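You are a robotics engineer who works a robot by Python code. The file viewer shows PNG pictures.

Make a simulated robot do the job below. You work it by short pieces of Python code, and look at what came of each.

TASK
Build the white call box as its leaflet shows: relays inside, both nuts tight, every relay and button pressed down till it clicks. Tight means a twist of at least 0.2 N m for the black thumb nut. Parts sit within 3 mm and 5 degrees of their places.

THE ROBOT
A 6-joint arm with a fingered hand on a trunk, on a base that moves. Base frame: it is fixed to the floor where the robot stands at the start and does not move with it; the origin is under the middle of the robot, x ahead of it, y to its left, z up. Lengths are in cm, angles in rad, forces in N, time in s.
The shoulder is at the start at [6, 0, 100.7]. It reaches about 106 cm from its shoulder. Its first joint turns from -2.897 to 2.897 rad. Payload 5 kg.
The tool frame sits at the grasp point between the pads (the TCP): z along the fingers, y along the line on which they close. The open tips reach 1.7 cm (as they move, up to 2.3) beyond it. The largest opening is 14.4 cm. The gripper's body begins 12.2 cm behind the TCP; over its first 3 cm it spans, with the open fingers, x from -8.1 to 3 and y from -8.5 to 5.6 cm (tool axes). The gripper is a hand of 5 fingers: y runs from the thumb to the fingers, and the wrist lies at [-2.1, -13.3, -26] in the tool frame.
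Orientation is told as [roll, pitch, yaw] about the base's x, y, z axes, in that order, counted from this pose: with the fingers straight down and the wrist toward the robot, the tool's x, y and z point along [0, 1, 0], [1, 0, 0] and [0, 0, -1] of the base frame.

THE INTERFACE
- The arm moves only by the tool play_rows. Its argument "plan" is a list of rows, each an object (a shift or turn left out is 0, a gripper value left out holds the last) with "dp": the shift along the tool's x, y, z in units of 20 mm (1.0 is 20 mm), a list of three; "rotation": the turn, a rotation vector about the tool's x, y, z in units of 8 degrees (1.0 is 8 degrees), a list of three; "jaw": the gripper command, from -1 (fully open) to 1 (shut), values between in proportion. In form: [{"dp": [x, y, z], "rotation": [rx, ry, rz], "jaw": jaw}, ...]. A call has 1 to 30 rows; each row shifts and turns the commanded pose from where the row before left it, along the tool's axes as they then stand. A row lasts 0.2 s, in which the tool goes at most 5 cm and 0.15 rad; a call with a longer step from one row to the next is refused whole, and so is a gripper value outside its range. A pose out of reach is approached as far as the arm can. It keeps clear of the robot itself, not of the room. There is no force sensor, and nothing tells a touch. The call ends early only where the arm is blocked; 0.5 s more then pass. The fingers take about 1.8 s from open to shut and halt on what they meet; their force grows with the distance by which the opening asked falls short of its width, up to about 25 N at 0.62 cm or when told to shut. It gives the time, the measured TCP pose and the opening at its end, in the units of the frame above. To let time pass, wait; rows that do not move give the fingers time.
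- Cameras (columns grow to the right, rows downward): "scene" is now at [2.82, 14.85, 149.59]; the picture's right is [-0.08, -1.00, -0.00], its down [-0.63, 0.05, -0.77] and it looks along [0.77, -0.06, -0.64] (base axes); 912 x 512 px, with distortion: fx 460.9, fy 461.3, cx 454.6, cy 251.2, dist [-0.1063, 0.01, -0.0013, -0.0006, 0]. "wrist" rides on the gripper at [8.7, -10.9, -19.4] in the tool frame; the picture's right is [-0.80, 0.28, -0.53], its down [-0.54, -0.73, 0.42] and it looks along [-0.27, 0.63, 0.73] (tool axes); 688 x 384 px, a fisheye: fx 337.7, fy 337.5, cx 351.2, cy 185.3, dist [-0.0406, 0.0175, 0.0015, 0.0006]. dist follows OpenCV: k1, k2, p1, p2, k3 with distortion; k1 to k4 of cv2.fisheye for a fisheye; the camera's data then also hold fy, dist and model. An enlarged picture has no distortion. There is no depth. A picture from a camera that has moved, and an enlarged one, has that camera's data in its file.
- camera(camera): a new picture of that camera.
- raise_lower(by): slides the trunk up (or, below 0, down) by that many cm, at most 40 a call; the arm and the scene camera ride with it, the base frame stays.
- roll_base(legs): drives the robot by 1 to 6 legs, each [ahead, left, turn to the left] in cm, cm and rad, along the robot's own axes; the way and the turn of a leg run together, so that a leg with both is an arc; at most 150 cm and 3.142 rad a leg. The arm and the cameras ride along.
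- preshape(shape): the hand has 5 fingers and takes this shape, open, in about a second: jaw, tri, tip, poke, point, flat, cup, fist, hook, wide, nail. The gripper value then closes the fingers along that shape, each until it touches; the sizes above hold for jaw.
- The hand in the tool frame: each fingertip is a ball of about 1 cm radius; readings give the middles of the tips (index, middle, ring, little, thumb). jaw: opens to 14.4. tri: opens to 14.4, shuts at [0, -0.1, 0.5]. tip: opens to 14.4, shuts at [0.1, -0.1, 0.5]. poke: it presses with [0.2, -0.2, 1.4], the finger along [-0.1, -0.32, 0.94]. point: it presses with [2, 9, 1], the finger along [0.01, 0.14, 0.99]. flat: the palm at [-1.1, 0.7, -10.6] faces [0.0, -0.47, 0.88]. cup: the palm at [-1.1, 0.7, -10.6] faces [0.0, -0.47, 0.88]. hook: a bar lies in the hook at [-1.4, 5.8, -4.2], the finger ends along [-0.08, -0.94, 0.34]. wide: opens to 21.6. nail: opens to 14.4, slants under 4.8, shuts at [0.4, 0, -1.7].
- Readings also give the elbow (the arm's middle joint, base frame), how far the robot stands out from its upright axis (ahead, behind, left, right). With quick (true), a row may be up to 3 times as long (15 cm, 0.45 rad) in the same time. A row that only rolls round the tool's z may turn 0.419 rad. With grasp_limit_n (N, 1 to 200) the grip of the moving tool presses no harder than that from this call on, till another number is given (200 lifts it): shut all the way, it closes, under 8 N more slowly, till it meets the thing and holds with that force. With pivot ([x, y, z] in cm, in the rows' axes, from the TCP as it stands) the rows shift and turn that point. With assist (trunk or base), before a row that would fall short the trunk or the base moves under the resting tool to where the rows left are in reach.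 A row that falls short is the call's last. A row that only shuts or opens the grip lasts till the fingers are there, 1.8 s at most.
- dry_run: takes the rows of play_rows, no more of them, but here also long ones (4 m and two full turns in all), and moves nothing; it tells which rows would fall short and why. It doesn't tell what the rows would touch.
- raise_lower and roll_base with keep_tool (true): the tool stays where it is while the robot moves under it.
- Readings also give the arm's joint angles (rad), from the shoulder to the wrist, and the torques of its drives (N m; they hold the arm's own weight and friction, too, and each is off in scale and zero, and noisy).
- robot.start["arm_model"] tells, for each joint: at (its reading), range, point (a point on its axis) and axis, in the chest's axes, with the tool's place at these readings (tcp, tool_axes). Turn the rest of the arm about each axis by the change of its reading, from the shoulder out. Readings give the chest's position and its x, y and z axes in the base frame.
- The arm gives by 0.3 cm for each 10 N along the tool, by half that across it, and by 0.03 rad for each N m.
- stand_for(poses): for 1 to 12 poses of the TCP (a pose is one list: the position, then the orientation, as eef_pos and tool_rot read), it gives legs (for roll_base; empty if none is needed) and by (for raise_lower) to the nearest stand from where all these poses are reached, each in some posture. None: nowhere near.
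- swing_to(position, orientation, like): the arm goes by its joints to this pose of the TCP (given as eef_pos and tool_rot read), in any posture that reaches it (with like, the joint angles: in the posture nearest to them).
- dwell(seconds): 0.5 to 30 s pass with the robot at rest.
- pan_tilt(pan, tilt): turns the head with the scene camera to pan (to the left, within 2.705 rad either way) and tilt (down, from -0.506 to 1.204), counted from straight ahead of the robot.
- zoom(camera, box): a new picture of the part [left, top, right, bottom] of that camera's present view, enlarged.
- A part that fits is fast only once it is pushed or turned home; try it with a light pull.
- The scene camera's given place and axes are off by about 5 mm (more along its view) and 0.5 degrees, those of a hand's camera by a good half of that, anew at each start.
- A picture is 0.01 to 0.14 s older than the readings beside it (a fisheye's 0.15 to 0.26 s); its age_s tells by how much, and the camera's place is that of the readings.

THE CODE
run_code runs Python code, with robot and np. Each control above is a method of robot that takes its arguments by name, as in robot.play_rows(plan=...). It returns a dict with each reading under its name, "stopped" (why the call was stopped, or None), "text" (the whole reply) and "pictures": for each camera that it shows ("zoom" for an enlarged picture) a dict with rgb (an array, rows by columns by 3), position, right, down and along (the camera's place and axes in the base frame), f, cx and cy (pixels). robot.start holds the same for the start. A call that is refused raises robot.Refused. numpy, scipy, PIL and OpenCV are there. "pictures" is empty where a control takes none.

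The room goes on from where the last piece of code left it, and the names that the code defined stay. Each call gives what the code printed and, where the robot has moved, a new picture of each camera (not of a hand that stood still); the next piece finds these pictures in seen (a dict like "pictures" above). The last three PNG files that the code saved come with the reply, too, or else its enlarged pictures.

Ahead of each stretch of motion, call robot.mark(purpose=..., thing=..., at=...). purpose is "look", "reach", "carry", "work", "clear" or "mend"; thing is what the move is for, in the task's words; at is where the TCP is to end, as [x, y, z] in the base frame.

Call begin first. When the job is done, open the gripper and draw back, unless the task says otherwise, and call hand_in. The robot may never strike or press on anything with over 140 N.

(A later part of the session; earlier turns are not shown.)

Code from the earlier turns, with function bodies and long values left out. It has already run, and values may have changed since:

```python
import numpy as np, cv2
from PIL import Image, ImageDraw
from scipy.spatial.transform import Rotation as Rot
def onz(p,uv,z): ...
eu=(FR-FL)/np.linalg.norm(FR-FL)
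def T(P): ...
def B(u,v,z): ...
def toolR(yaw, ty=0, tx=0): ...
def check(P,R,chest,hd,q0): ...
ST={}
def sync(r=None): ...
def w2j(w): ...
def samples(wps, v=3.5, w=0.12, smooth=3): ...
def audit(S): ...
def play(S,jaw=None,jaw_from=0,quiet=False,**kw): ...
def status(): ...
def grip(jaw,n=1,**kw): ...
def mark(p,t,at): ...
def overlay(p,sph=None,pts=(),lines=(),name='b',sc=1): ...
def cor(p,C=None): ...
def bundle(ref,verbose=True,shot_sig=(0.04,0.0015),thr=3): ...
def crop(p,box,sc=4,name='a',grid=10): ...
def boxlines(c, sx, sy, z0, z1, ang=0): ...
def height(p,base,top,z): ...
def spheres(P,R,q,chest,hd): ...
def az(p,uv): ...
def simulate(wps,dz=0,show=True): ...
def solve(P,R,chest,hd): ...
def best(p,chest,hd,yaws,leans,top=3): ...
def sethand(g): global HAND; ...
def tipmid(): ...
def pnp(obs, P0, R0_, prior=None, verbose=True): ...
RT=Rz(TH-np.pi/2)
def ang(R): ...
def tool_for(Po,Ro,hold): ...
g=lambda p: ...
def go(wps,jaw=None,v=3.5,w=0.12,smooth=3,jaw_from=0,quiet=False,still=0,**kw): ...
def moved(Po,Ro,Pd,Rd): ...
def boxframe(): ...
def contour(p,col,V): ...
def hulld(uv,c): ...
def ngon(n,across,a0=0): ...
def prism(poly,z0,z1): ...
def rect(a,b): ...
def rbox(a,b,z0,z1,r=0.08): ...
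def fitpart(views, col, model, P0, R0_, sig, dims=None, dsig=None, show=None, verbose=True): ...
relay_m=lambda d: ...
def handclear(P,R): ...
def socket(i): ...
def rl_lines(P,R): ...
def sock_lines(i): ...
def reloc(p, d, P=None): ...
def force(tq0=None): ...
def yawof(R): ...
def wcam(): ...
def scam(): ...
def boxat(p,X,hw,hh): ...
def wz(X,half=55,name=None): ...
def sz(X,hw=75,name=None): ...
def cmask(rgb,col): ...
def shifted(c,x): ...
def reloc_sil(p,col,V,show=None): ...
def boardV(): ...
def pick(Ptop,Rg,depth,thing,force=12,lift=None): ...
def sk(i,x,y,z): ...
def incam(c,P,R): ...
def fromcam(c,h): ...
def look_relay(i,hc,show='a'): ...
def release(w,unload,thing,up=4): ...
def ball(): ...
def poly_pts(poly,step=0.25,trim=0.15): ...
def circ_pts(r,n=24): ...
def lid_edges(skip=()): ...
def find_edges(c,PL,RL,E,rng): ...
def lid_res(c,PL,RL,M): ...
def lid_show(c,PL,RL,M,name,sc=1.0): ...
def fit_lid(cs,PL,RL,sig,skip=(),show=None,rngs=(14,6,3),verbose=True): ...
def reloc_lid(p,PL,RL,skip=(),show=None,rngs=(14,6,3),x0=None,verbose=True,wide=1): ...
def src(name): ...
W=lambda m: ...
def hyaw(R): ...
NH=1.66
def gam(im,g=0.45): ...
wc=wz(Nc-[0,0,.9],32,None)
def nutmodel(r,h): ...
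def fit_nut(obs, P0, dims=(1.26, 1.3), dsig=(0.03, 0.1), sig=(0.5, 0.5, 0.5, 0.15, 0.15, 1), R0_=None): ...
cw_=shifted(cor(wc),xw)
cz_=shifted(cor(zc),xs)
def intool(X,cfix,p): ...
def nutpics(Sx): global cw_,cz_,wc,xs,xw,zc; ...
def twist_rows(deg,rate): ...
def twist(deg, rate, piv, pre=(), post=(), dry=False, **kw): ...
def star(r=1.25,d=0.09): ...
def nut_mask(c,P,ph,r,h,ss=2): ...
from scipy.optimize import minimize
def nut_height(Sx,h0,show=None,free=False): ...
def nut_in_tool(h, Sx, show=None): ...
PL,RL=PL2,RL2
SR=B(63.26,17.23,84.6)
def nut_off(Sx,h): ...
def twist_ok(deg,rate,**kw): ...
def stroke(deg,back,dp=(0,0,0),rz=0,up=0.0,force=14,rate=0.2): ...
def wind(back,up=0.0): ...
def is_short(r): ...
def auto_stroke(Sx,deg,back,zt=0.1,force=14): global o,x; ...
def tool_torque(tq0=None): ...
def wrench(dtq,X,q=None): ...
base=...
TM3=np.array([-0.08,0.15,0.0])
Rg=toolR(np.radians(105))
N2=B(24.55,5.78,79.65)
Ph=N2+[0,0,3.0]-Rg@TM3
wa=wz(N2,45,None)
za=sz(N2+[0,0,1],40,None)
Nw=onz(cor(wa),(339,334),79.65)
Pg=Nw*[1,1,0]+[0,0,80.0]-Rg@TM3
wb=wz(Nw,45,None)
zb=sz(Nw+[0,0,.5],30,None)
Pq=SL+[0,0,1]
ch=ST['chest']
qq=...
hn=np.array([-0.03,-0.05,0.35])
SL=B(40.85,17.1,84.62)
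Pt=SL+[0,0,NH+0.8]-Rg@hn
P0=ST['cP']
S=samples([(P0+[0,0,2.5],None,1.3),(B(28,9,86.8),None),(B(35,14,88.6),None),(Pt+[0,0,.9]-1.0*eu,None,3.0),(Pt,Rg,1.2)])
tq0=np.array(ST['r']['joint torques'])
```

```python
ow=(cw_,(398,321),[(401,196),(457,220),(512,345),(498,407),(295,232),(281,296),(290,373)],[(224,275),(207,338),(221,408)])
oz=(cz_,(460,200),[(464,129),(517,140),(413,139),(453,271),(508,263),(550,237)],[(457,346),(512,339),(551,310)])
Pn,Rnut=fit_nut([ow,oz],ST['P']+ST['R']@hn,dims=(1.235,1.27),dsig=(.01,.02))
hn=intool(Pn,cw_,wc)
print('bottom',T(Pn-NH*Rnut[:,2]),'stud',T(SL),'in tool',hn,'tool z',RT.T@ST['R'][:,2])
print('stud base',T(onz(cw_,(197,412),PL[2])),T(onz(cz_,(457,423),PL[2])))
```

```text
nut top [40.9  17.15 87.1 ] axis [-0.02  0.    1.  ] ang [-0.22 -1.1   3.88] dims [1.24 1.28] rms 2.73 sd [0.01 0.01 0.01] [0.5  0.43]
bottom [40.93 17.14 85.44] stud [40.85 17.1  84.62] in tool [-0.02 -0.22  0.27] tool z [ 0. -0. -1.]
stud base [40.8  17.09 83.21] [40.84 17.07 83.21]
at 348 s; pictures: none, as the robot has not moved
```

```python
SL=B(40.82,17.08,84.62)
Pc,Rc=moved(Pn-NH*Rnut[:,2],np.eye(3),B(40.82,17.08,85.44),Rot.from_rotvec(0.6*np.cross(Rnut[:,2],[0,0,1])).as_matrix())
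go([(Pc+[0,0,-0.4],Rc,0.3),(Pc+[0,0,-1.9],Rc,0.35)],still=2)
print(np.array(ST['r']['joint torques'])-tq0,ST['r']['fingertips'])
nutpics(SL)
```

```text
t 350.1 T [40.79 17.04 85.8 ] err [ 0.07 -0.04  0.27] rot [3. 1. 0.] gap 1.43 q [-0.09  0.24  0.    1.69  0.21  1.59 -2.33] tq [-0.65, -19.62, -0.23, -12.17, 2.3, 0.98, -0.16]
[-1.14  1.39 -0.05  1.26  0.12 -0.71 -0.09] [[1.04, 1.4, 0.53], [-1.17, 1.44, 0.62], [-3.6, -0.69, -9.33], [-5.34, -0.84, -10.05], [-0.04, -2.25, 0.34]]
reloc_lid scene [-0.03  0.    0.  ] [-0.1  0.3  0.5] inl 352 / 403 med 0.16
reloc_lid wrist [ 0.02 -0.01  0.01] [0.7 0.  0.4] inl 214 / 248 med 0.14
at 350 s; pictures: scene, wrist, a.png, b.png
```

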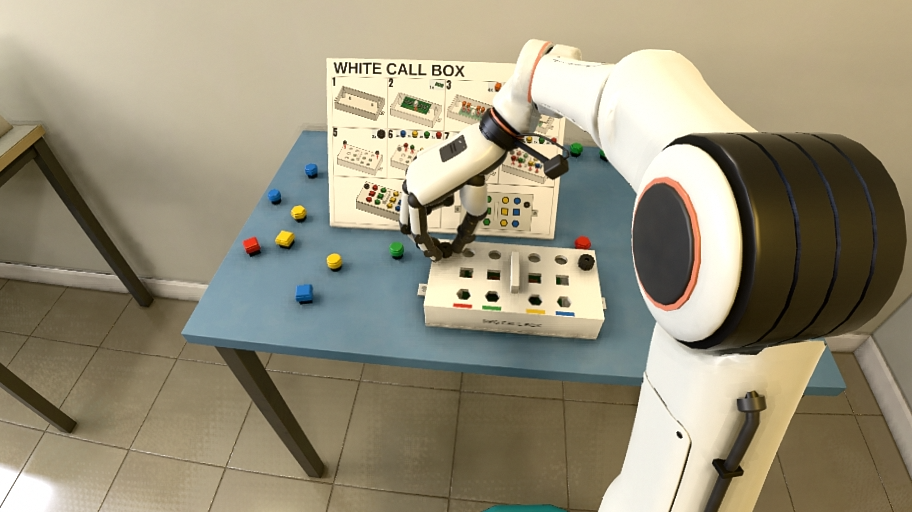

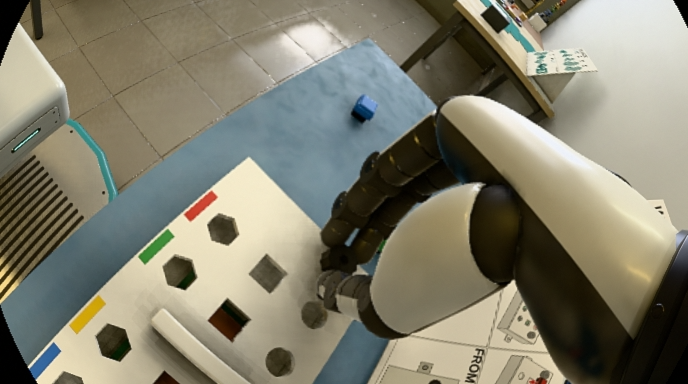

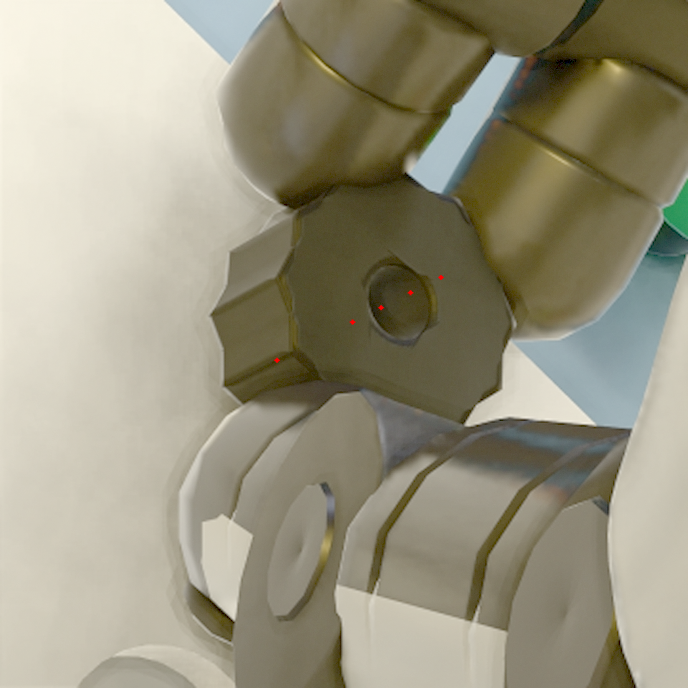

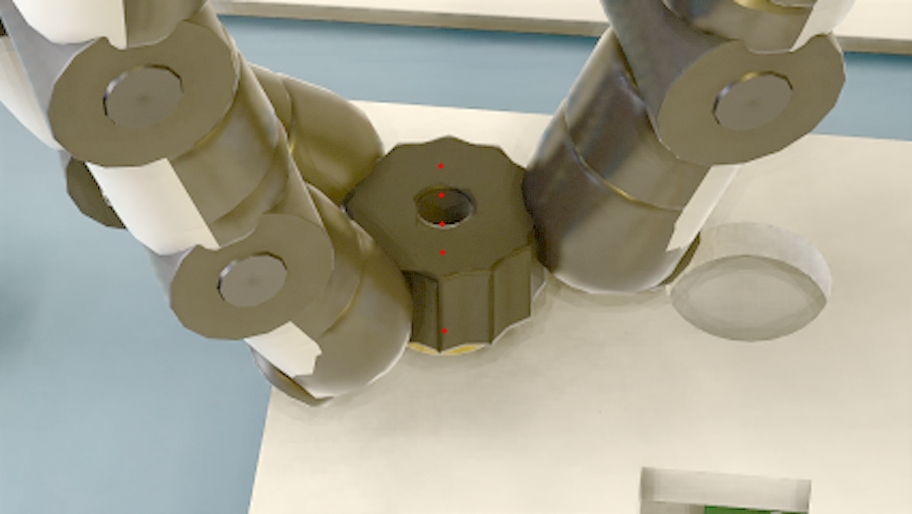

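```python
PIV=[-0.02,-0.2,0]
mark('work','black thumb nut',ST['P'])
ok=twist_ok(293,0.2,pre=[dict(dp=[0,0,0.02])]);print(ST['r']['fingertips'])
if ok:
    wind(313,0.0);x=nut_height(SL,0.72,'a',False);o=nut_off(SL,x[0])
```

```text
t 356.3 T [40.89 16.94 85.56] err [0.06 0.04 0.07] rot [-1.  5.  0.] gap 1.35 q [-0.26  0.56  0.    1.23 -0.65  2.48  2.69] tq [0.38, -23.89, -0.31, -9.78, 0.54, 1.62, 0.0]
yaw 172.0
[[1.33, 1.41, 0.54], [-1.22, 1.26, 0.54], [-3.6, -0.69, -9.33], [-5.34, -0.84, -10.05], [0.03, -2.13, 0.37]]
t 362.8 T [40.81 16.92 85.48] err [ 0.01 -0.05 -0.01] rot [-0. -2. -4.] gap 3.74 q [-0.12  0.35  0.    1.54  0.01  1.85 -2.66] tq [-0.19, -23.04, -0.18, -12.72, 1.99, 2.17, 0.0]
yaw 124.8
nut top over stud tip 0.706 phase 15.0 du 0.027 cost 2672
nut in tool (lid reloc) [-0.05 -0.11  0.16]
at 363 s; pictures: scene, wrist, a.png
```

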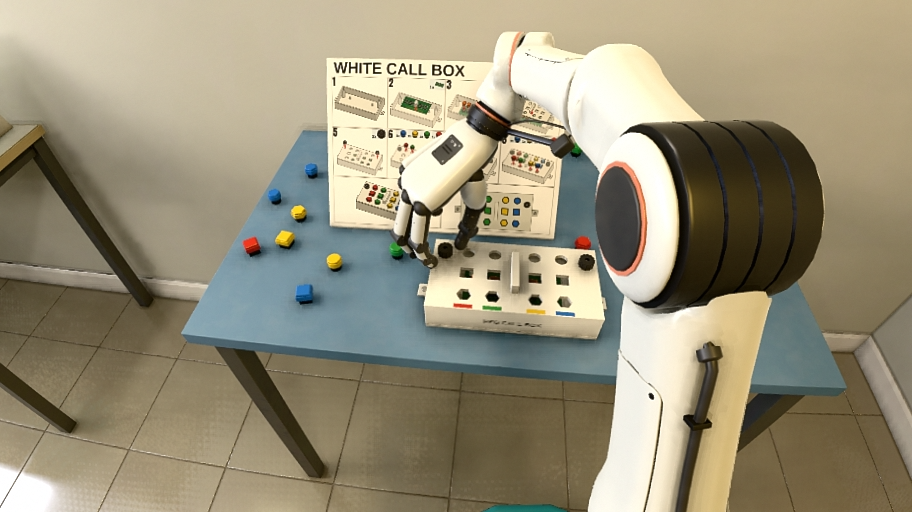

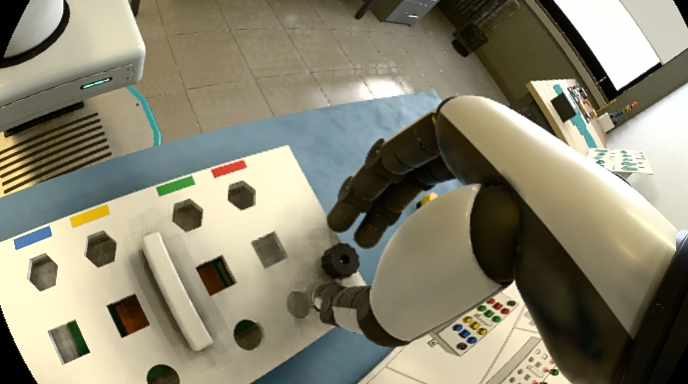

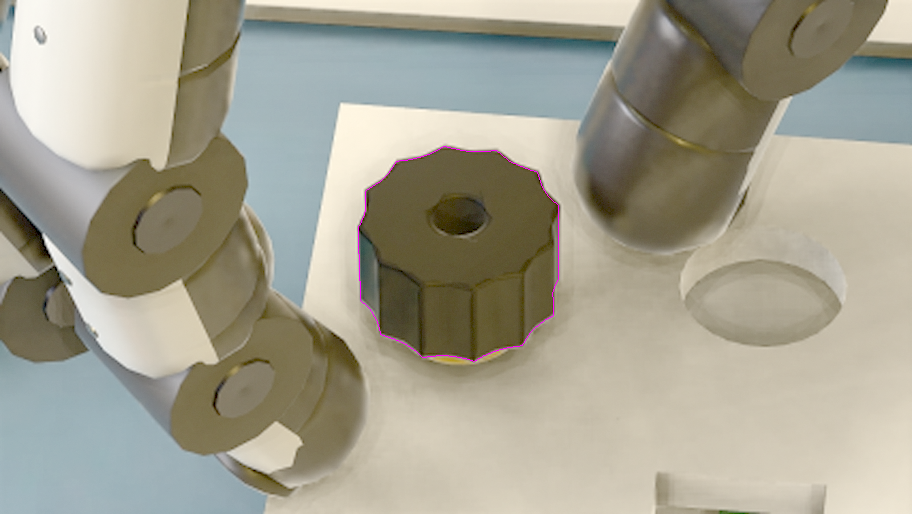

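```python
SL=B(40.845,17.08,84.62)
def auto_stroke(Sx,deg,back,zt=0.17,force=14):
    global x,o
    dp=np.array([o[0]-PIV[0],o[1]-PIV[1],o[2]-zt]);dp[abs(dp)<np.array([0.12,0.15,0.07])]=0
    ok=stroke(deg,back,dp=tuple(dp),force=force)
    if ok and back: x=nut_height(Sx,x[0]-deg/3600,'a',False);o=nut_off(Sx,x[0])
    return ok
for k in range(3):
    if not auto_stroke(SL,313,313): break
```

```text
grip 1.61 [1.24, 1.42, 0.53] [0.04, -2.18, 0.43] []
t 370.9 T [40.95 16.94 85.41] err [ 0.09 -0.02 -0.08] rot [-12.  -1.  -4.] gap 1.46 q [-0.26  0.56  0.    1.24 -0.64  2.47  2.71] tq [1.65, -26.69, -0.25, -11.05, 0.23, 1.42, 0.09]
yaw 171.8
   tips [1.23, 1.43, 0.58] [0.04, -2.18, 0.43]
t 377.1 T [40.83 17.1  85.43] err [ 0.18 -0.   -0.06] rot [-1.  0. -5.] gap 3.76 q [-0.12  0.36  0.    1.54  0.01  1.86 -2.66] tq [0.33, -23.23, -0.34, -12.75, 2.0, 2.14, -0.02]
yaw 124.7
nut top over stud tip 0.628 phase 6.5 du 0.006 cost 2823
nut in tool (lid reloc) [ 0.12 -0.02 -0.02]
grip 1.49 [1.29, 1.01, 0.5] [0.03, -2.52, 0.38] []
t 385.3 T [41.08 16.72 85.66] err [ 0.16 -0.2  -0.02] rot [-7. -0. -5.] gap 1.29 q [-0.26  0.55  0.    1.25 -0.64  2.46  2.71] tq [-2.24, -27.16, -0.3, -12.74, 2.36, 2.91, -0.37]
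yaw 171.7
   tips [1.3, 0.88, 0.66] [-0.14, -2.29, 0.37]
t 391.8 T [40.66 16.82 85.7 ] err [0.09 0.07 0.02] rot [ 0. -3.  0.] gap 3.87 q [-0.12  0.35  0.    1.54  0.01  1.85 -2.67] tq [-0.05, -22.77, -0.32, -12.77, 2.0, 2.13, -0.02]
yaw 125.0
nut top over stud tip 0.538 phase 0.3 du -0.006 cost 2754
nut in tool (lid reloc) [ 0.02 -0.23  0.47]
grip 1.5 [1.29, 1.25, 0.66] [-0.03, -2.44, 0.44] []
t 400.3 T [40.93 16.73 85.33] err [ 0.11 -0.06 -0.05] rot [-9.  2. -6.] gap 1.51 q [-0.26  0.56  0.    1.25 -0.63  2.46  2.71] tq [-1.39, -27.51, -0.19, -12.0, 2.15, 3.29, -0.08]
yaw 171.7
   tips [1.29, 1.09, 0.49] [-0.09, -2.41, 0.4]
t 406.8 T [40.77 16.88 85.4 ] err [ 0.18 -0.02  0.02] rot [ 2.  4. -8.] gap 3.91 q [-0.12  0.35  0.    1.54  0.02  1.85 -2.66] tq [0.3, -23.0, -0.29, -12.34, 2.04, 2.1, -0.01]
yaw 124.6
nut top over stud tip 0.455 phase 24.8 du 0.003 cost 2636
nut in tool (lid reloc) [ 0.01 -0.34  0.26]
at 407 s; pictures: scene, wrist, a.png
```

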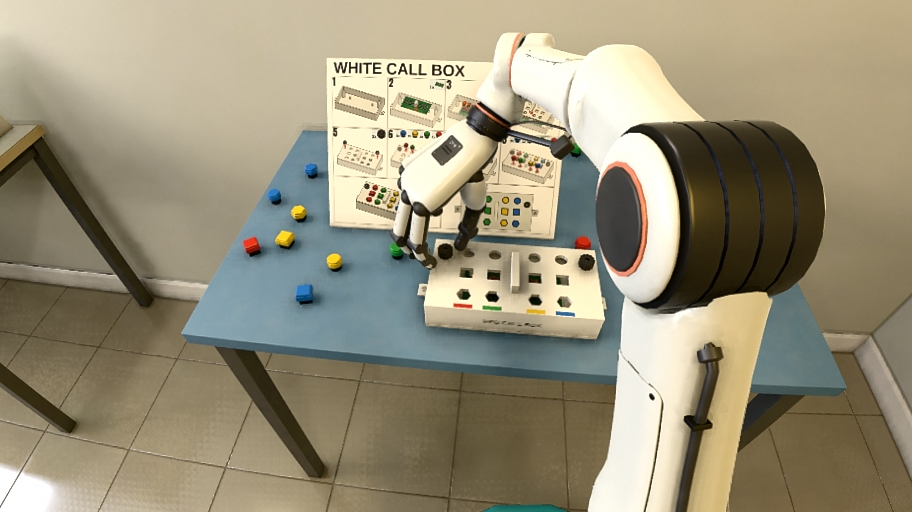

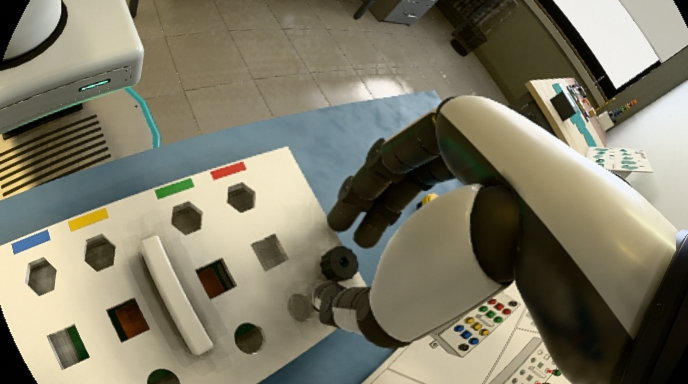

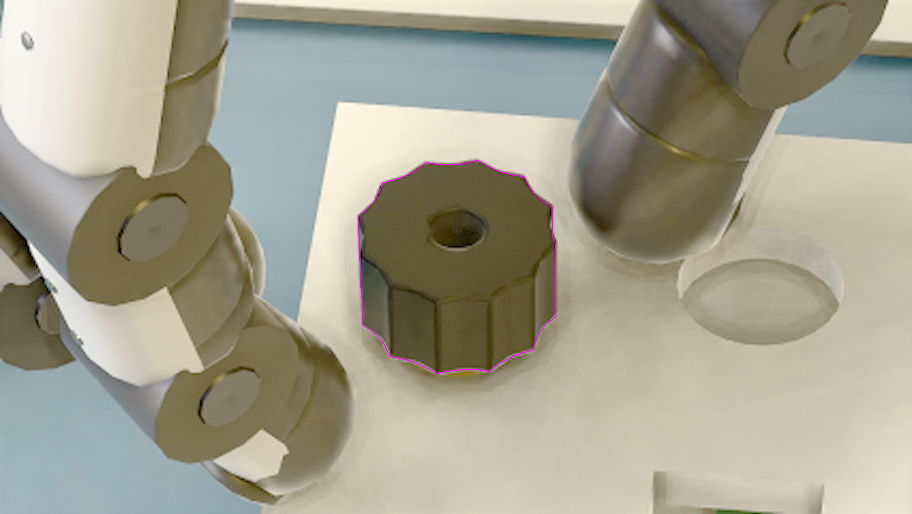

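```python
dp=np.array([0.0,-0.1,0.05])
stroke(260,0,dp=tuple(dp),force=25)
tqc=np.array(ST['r']['joint torques'])
wq=wz(SL+[0,0,0],45,None);Image.fromarray(gam(wq['rgb'])).save('b.png')
zq=sz(SL,22,None);Image.fromarray(gam(zq['rgb'])).save('a.png')
```

```text
grip 1.52 [1.33, 1.22, 0.62] [0.06, -2.32, 0.43] []
t 414.1 T [41.1  16.92 85.35] err [0.14 0.03 0.03] rot [-3.  2. -5.] gap 1.33 q [-0.45  0.55  0.    1.26 -1.18  2.57  1.86] tq [0.1, -26.45, -0.22, -11.06, -0.23, 1.21, -0.13]
yaw -135.3
   tips [1.17, 1.19, 0.58] [-0.04, -2.18, 0.25]
at 414 s; pictures: scene, wrist, b.png, a.png
```

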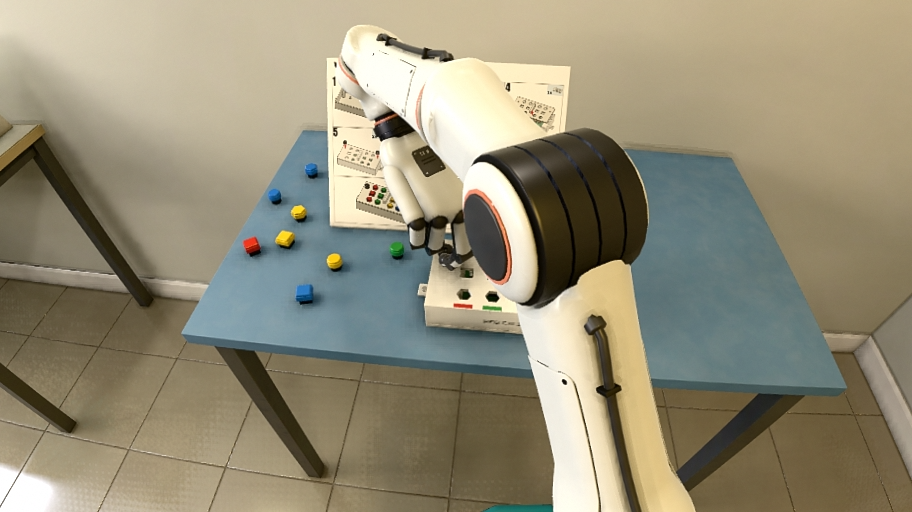

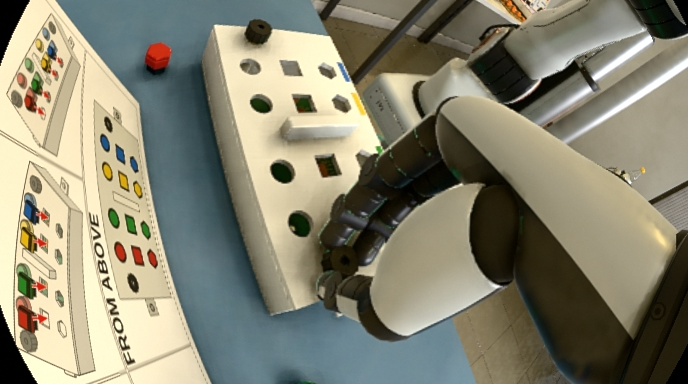

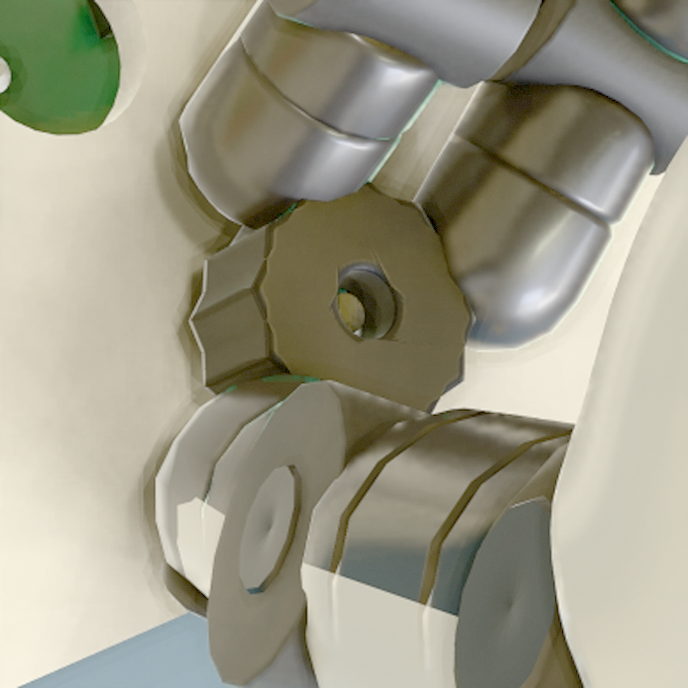

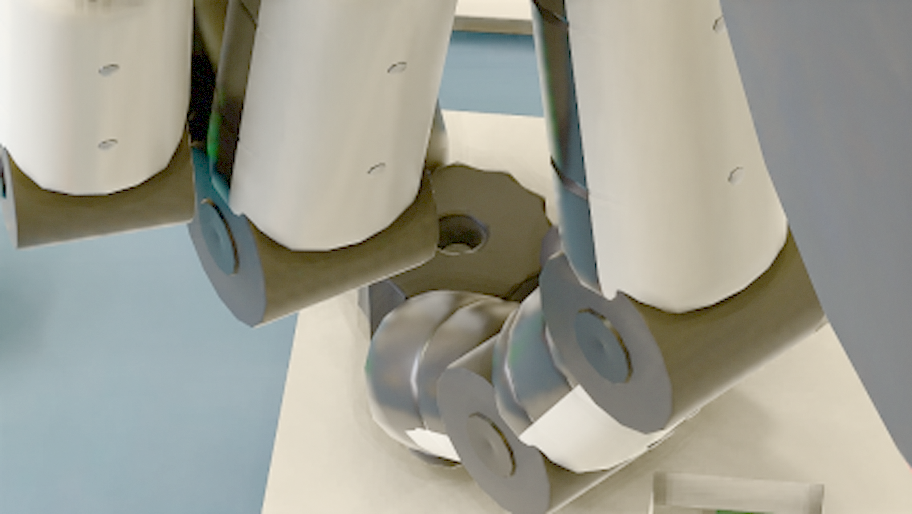

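```python
twist_ok(54,0.12,post=[dict(dp=[0,0,0])]);print(ST['r']['fingertips']);tqc=np.array(ST['r']['joint torques'])
wq=wz(SL+[0,0,0],45,None);Image.fromarray(gam(wq['rgb'])).save('b.png')
```

```text
t 416.4 T [41.22 16.69 85.26] err [ 0.1  -0.29 -0.07] rot [-1.  3. -0.] gap 1.26 q [-0.26  0.55  0.    1.25 -0.62  2.44  2.72] tq [-2.32, -27.4, -0.35, -11.25, 2.8, 3.53, -0.01]
yaw 171.0
[[1.22, 0.99, 0.57], [-1.19, 1.38, 0.47], [-3.56, -0.56, -9.33], [-5.22, -0.82, -10.02], [-0.28, -2.32, 0.45]]
at 416 s; pictures: scene, wrist, b.png
```

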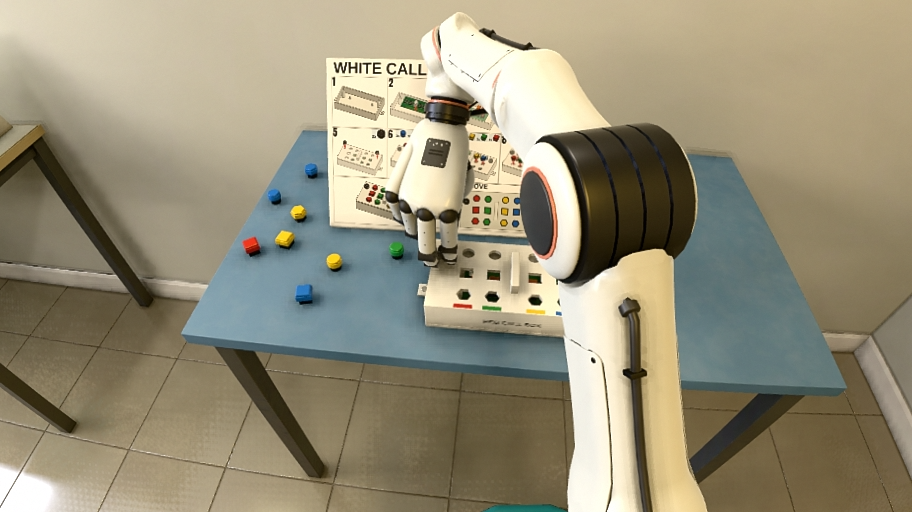

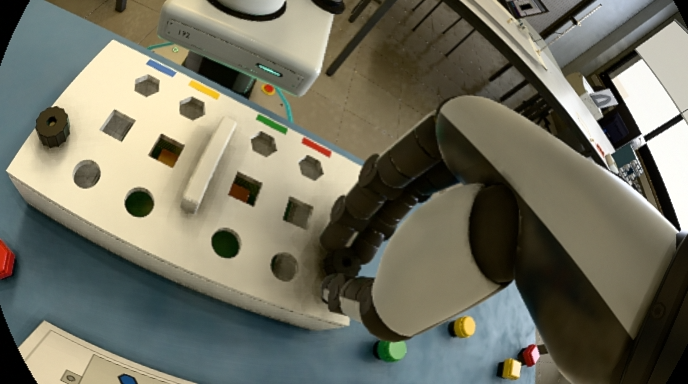

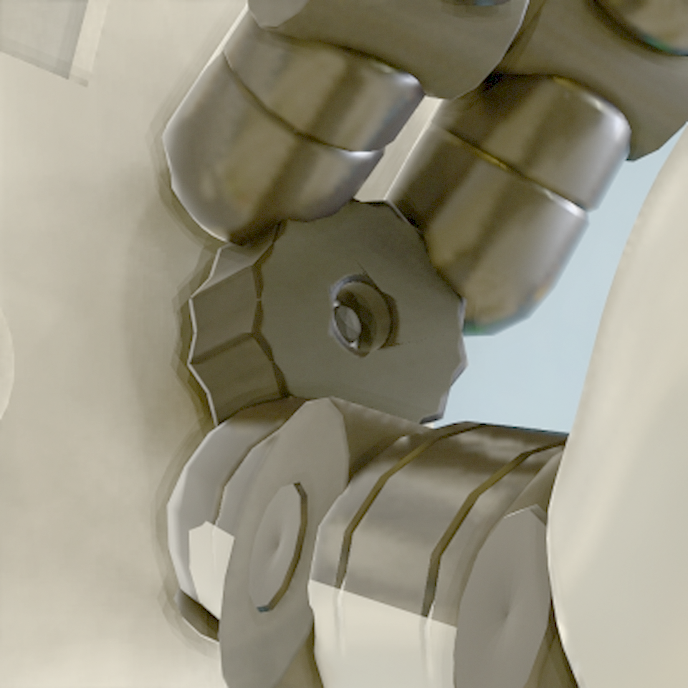

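```python
wind(310,0.05);x=nut_height(SL,0.38,'a',False);o=nut_off(SL,x[0])
```

```text
t 423.0 T [40.81 16.94 85.47] err [0.16 0.01 0.09] rot [-0.  0. -6.] gap 3.88 q [-0.11  0.33  0.    1.58  0.06  1.8  -2.59] tq [0.07, -22.54, -0.3, -12.73, 2.06, 2.08, -0.01]
yaw 120.7
nut top over stud tip 0.383 phase 26.3 du -0.001 cost 2323
nut in tool (lid reloc) [ 0.02 -0.14  0.43]
at 423 s; pictures: scene, wrist, a.png
```

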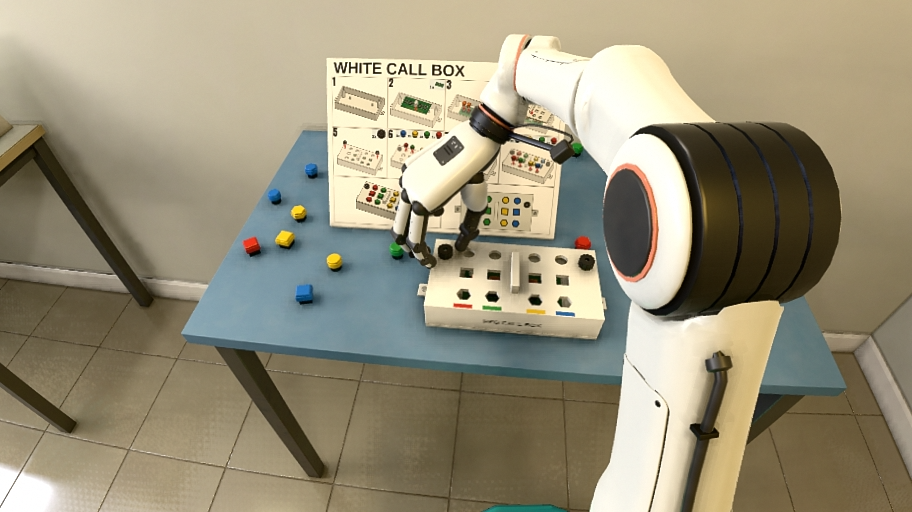

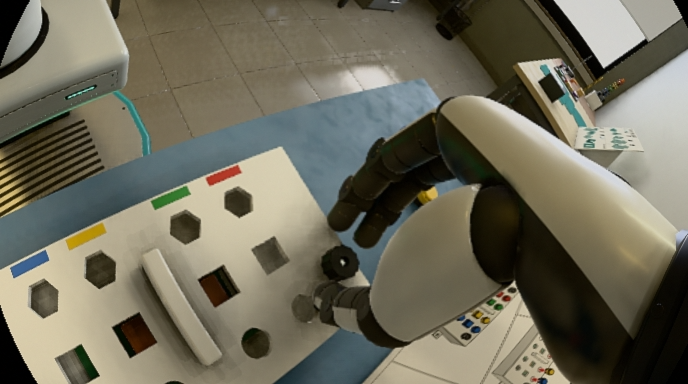

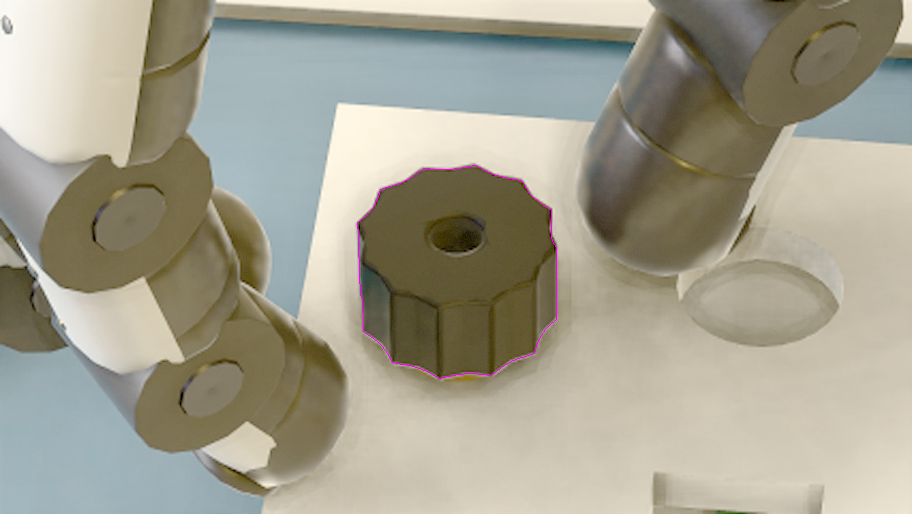

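```python
PIV=[0,-0.1,0]
stroke(42,0,dp=(0.02,-0.04,0.21),force=25,rate=0.1)
tqc=np.array(ST['r']['joint torques']);Rc_=ST['R'].copy()
mark('clear','black thumb nut',ST['P']+[0,0,4])
r=grip(w2j(4.2),n=2);status()
w,Ji,J=wrench(tqc-np.array(r['joint torques']),SL);print('Ftool',ST['R'].T@w[:3],'M',RT.T@w[3:],'spring-back mrad',Rot.from_matrix(ST['R']@Rc_.T).as_rotvec()*1000)
x2=nut_height(SL,0.38,'a',False)
```

```text
grip 1.84 [1.21, 1.29, 0.69] [0.05, -2.66, 0.41] []
t 427.1 T [40.75 16.72 85.08] err [-0.14 -0.01 -0.09] rot [1. 4. 1.] gap 0.95 q [-0.09  0.07  0.    1.91  0.4   1.2  -1.88] tq [1.48, -18.6, -0.31, -15.51, 2.15, -0.33, -0.01]
yaw 79.1
   tips [1.2, 0.62, 0.39] [-0.32, -1.77, 0.23]
grip gap 4.36 tips [1.22, 3.18, 0.56] [0.02, -3.33, 0.39] None
t 428.8 T [40.85 16.91 85.14] err [ 0.07 -0.04 -0.03] rot [-4.  1. -3.] gap 4.36 q [-0.09  0.07  0.    1.91  0.4   1.2  -1.87] tq [-0.11, -18.98, -0.34, -13.56, 2.0, 0.71, -0.02]
Ftool [-6.83  0.91 -0.13] M [-0.76  0.1   0.14] spring-back mrad [-4.55 -2.87 -4.02]
nut top over stud tip 0.414 phase 10.2 du 0.002 cost 1478
at 429 s; pictures: scene, wrist, a.png
```

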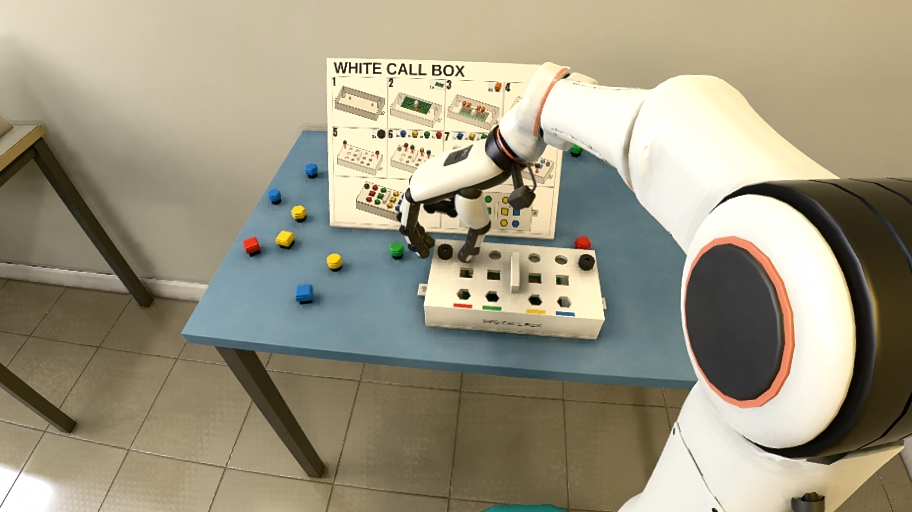

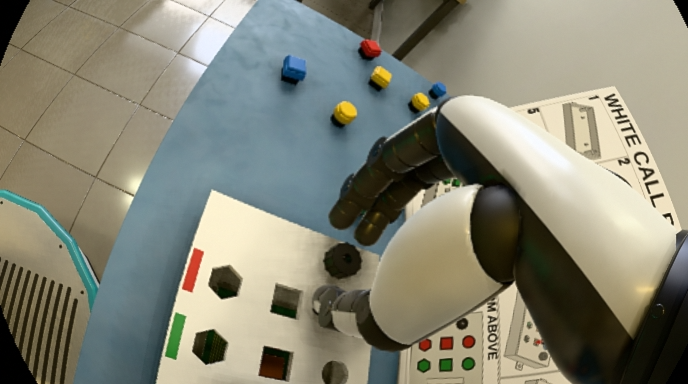

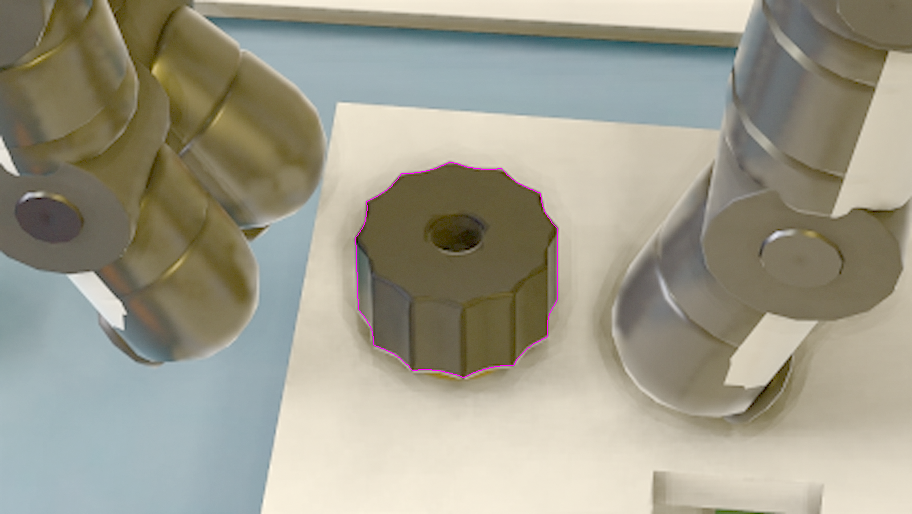

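```python
o=nut_off(SL,0.39);mark('work','black thumb nut',ST['P'])
PIV=[0,0.0,0]
stroke(48,0,dp=(o[0]-0.0,o[1]-0.0,min(o[2]-0.22,0.1)),force=25,rate=0.1)
tqc=np.array(ST['r']['joint torques']);Rc_=ST['R'].copy()
wq=wz(SL+[0,0,0],45,None);Image.fromarray(gam(wq['rgb'])).save('b.png')
x2=nut_height(SL,0.38,'a',False)
```

```text
nut in tool (lid reloc) [-0.08 -0.03  0.05]
grip 1.75 [1.23, 1.39, 0.46] [-0.05, -2.11, 0.36] []
t 433.1 T [40.64 16.85 85.26] err [-0.15  0.16 -0.08] rot [3. 2. 8.] gap 1.38 q [-0.26 -0.15  0.    2.15  0.1   0.59 -0.52] tq [3.18, -15.72, -0.18, -16.26, -0.38, -2.8, 0.01]
yaw 31.5
   tips [1.17, 1.22, 0.41] [-0.42, -2.04, 0.25]
nut top over stud tip 0.821 phase 22.1 du 0.026 cost 6988
at 433 s; pictures: scene, wrist, b.png, a.png
```

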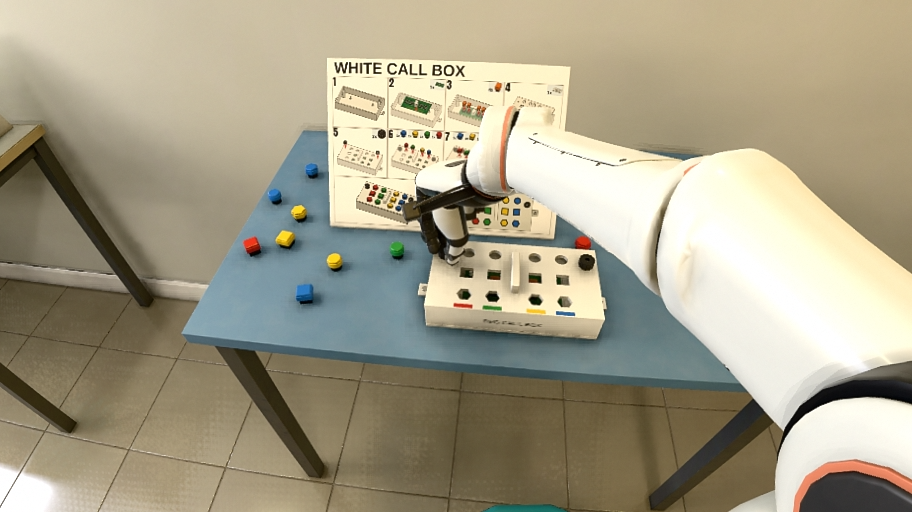

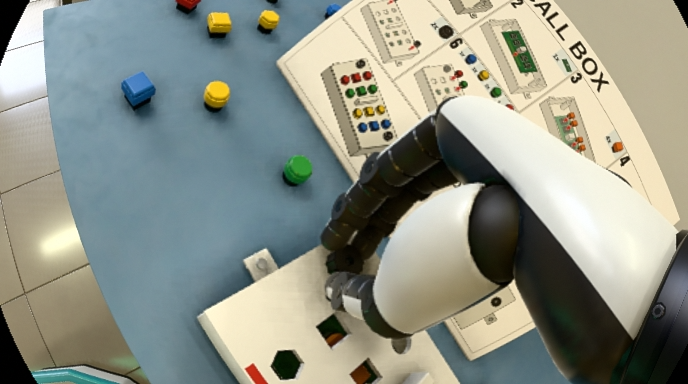

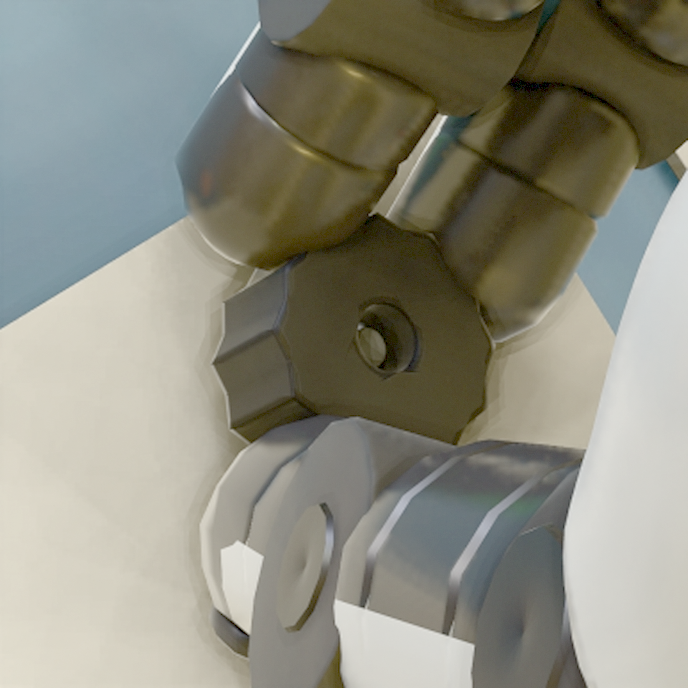

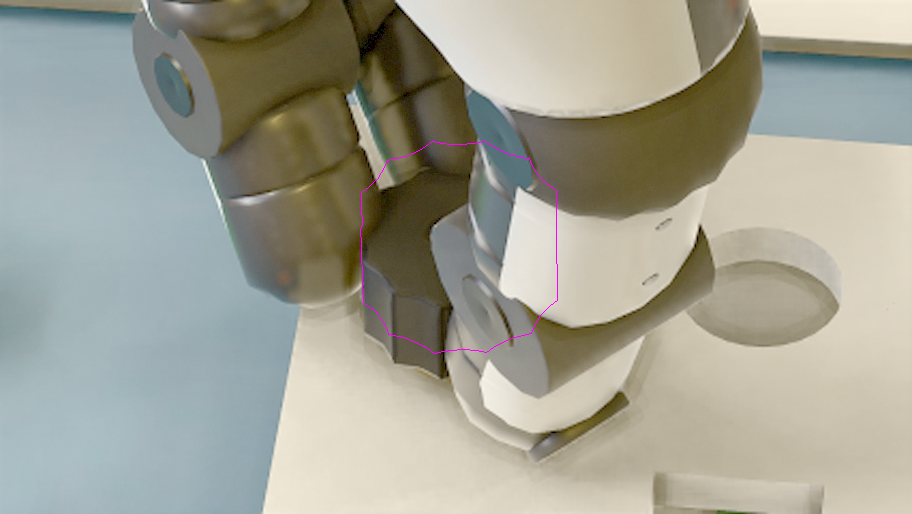

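```python
def twist_est(dtq,X,q,R):
    _,_,J=wrench(dtq,X,np.array(q));idx=[0,1,3,4,5,6];sg=np.array([.5,.9,.6,.25,.25,.06])
    A=np.r_[J[idx]/sg[:,None],np.c_[np.zeros((2,3)),np.eye(3)[:2]]/0.06];b=np.r_[np.array(dtq)[idx]/sg,0,0]
    w=np.linalg.lstsq(A,b,rcond=None)[0];sd=np.sqrt(np.diag(np.linalg.inv(A.T@A)))
    print('Ftool',R.T@w[:3],'clockwise twist %.2f +- %.2f'%(-w[5],sd[5]),'res',(A@w-b)[:6])
mark('clear','black thumb nut',ST['P']+[0,0,4])
r=grip(w2j(4.2),n=2);status()
print('spring-back mrad',Rot.from_matrix(ST['R']@Rc_.T).as_rotvec()*1000)
twist_est(tqc-np.array(r['joint torques']),SL,ST['q'],ST['R'])
twist_est(np.array([1.48,-18.6,-0.31,-15.51,2.15,-0.33,-0.01])-[-0.11,-18.98,-0.34,-13.56,2.0,0.71,-0.02],SL,[-0.09,0.07,0,1.91,0.4,1.2,-1.87],toolR(np.radians(79)))
twist_est(np.array([2.57,-16.78,-0.28,-17.63,3.38,-1.68,0.12])-[0.2,-16.33,-0.3,-12.49,1.93,1.19,-0.04],SR,[0.41,-0.02,0,2.01,0.37,1.28,-2.01],toolR(np.radians(59)))
print('free strokes, for comparison')
twist_est(np.array([-2.24,-27.16,-0.3,-12.74,2.36,2.91,-0.37])-[1.65,-26.69,-0.25,-11.05,0.23,1.42,0.09],SL,[-0.26,0.56,0,1.25,-0.64,2.47,2.71],toolR(np.radians(172)))
twist_est(np.array([-1.39,-27.51,-0.19,-12.0,2.15,3.29,-0.08])-[1.65,-26.69,-0.25,-11.05,0.23,1.42,0.09],SL,[-0.26,0.56,0,1.25,-0.64,2.47,2.71],toolR(np.radians(172)))
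print('end of 5th stroke')
twist_est(np.array([-2.32,-27.4,-0.35,-11.25,2.8,3.53,-0.01])-[-1.39,-27.51,-0.19,-12.0,2.15,3.29,-0.08],SL,[-0.26,0.56,0,1.25,-0.64,2.47,2.71],toolR(np.radians(172)))
print('right, tip slip')
twist_est(np.array([5.08,-24.11,-0.18,-11.07,-1.82,0.39,0.41])-base.mean(0),SR,[0.17,0.43,0,1.44,-0.64,2.39,2.65],toolR(np.radians(152)))
x2=nut_height(SL,0.38,'a',False)
```

```text
grip gap 4.13 tips [1.18, 3.19, 0.57] [0.04, -3.36, 0.4] None
t 434.9 T [40.93 16.93 85.4 ] err [ 0.03 -0.08  0.06] rot [-1. -2.  1.] gap 4.13 q [-0.26 -0.15  0.    2.14  0.08  0.6  -0.5 ] tq [0.29, -14.75, -0.15, -15.19, 0.44, -1.76, -0.06]
spring-back mrad [-3.82 -3.37 -7.04]
Ftool [-5.28  0.69 -1.16] clockwise twist 0.41 +- 0.10 res [ 0.32  0.37 -0.28  0.41  0.25 -0.11]
Ftool [-4.31  0.5  -0.22] clockwise twist 0.29 +- 0.10 res [-0.37 -0.74  0.36 -0.14 -0.41  0.06]
Ftool [-12.65   4.14   0.12] clockwise twist 0.92 +- 0.10 res [-0.24 -0.07 -0.12 -0.2  -0.08  0.06]
free strokes, for comparison
Ftool [-7.27  2.44 -2.7 ] clockwise twist -0.13 +- 0.14 res [ 0.01 -1.05  0.85  0.52 -0.73  0.1 ]
Ftool [-4.99  4.17 -3.46] clockwise twist 0.05 +- 0.14 res [-0.39 -0.96  0.65  0.22 -0.74  0.18]
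end of 5th stroke
Ftool [-1.83  1.11  1.44] clockwise twist 0.21 +- 0.14 res [ 0.11  0.69 -0.51 -0.26  0.5  -0.09]
right, tip slip
Ftool [ 8.76 -2.12  1.36] clockwise twist 0.08 +- 0.14 res [-0.41  0.17 -0.2  -0.28  0.02  0.08]
nut top over stud tip 0.683 phase 23.1 du -0.010 cost 5832
at 435 s; pictures: scene, wrist, a.png
```

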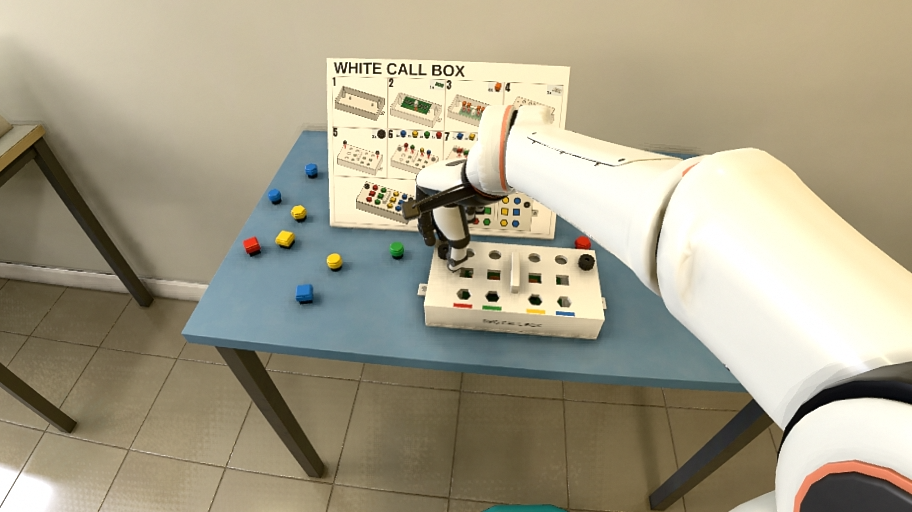

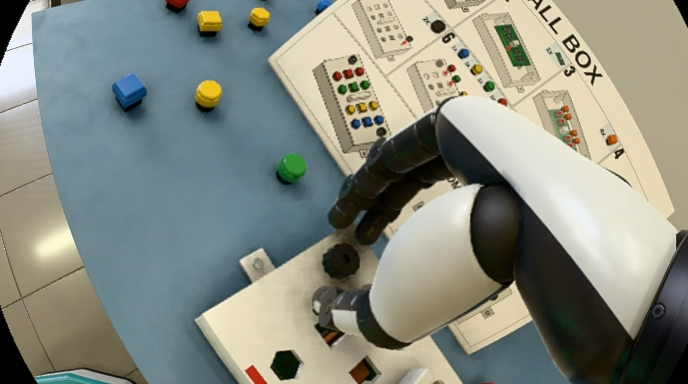

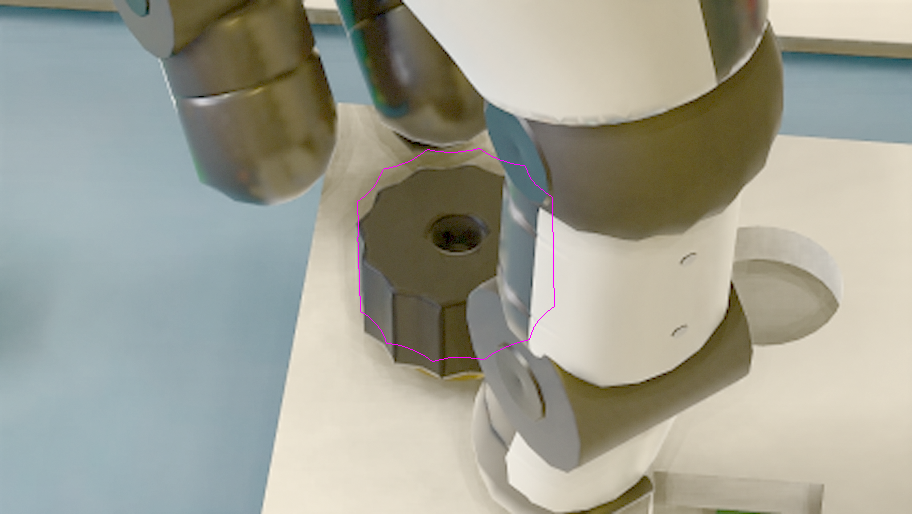

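```python
def nut_phase(Sx,h,show=None):
    wl=wz(PL+0.4*(Sx-PL)*[1,1,0],150,None);xw=reloc_lid(wl,PL,RL,verbose=False)
    w=wz(Sx+[0,0,h-.6],32,None);c=shifted(cor(w),xw);g=w['rgb'].astype(float).mean(2);dark=1/(1+np.exp((g-80)/6))
    P0=Sx+[0,0,h];m0=nut_mask(c,P0,0,1.235,1.27,1);wgt=cv2.dilate((m0>.5).astype(np.uint8),np.ones((31,31))).astype(float)
    cost=lambda x:((nut_mask(c,P0+[x[0],x[1],0],x[2],1.235,1.27,1)-dark)**2*wgt).sum()
    b=min([(cost([0,0,p]),p) for p in np.radians(np.arange(0,30,3))])
    s=minimize(cost,[0,0,b[1]],method='Nelder-Mead',options=dict(initial_simplex=np.array([0,0,b[1]])+np.r_[[[0,0,0]],np.diag([.05,.05,.05])],xatol=.003,fatol=2))
    P=P0+[s.x[0],s.x[1],0];o=intool(P,c,w)
    if show:
        m=nut_mask(c,P,s.x[2],1.235,1.27,1);im=gam(w['rgb']);cs,_=cv2.findContours((m>.5).astype(np.uint8),0,1);cv2.drawContours(im,cs,-1,(255,0,255),1);Image.fromarray(im).save(show+'.png')
    print('phase %.1f'%(np.degrees(s.x[2])%30),'at',T(P),'in tool',o);return o
o=nut_phase(SL,0.38,'a')
mark('work','black thumb nut',ST['P']);PIV=[0,0.1,0]
stroke(56,0,dp=(o[0]-0.0,o[1]-0.1,min(o[2]-0.2,0.15)),force=25,rate=0.1)
tqc=np.array(ST['r']['joint torques']);Rc_=ST['R'].copy()
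mark('clear','black thumb nut',ST['P']+[0,0,4])
r=grip(w2j(4.2),n=2);status()
print('spring-back mrad',Rot.from_matrix(ST['R']@Rc_.T).as_rotvec()*1000)
twist_est(tqc-np.array(r['joint torques']),SL,ST['q'],ST['R'])
o=nut_phase(SL,0.38,'b')
```

```text
phase 28.3 at [40.86 17.12 85.  ] in tool [-0.06  0.2   0.35]
grip 0.97 [1.28, 1.12, 0.45] [-0.07, -1.59, 0.39] []
t 439.3 T [40.43 17.23 85.23] err [0.05 0.36 0.04] rot [7. 0. 5.] gap 0.41 q [-0.57 -0.04  0.    2.03 -1.01  1.1   1.18] tq [3.53, -15.94, -0.25, -9.97, -2.31, 2.38, -0.65]
yaw -24.7
   tips [1.22, 0.9, 0.48] [1.46, -0.47, 0.11]
grip gap 4.4 tips [1.35, 3.11, 0.53] [-0.08, -3.28, 0.39] None
t 440.4 T [40.92 17.09 85.19] err [ 0.1  -0.15 -0.  ] rot [ 3.  1. -1.] gap 4.4 q [-0.57 -0.04  0.    2.04 -1.01  1.11  1.17] tq [0.06, -15.76, -0.13, -14.32, -1.98, -0.74, -0.05]
spring-back mrad [-3.99  0.24 -5.98]
Ftool [-13.73  -2.78  -2.12] clockwise twist 0.21 +- 0.09 res [ 0.07 -0.23  0.17  0.07 -0.13  0.02]
phase 25.4 at [40.87 17.09 85.  ] in tool [0.04 0.06 0.11]
at 440 s; pictures: scene, wrist, a.png, b.png
```

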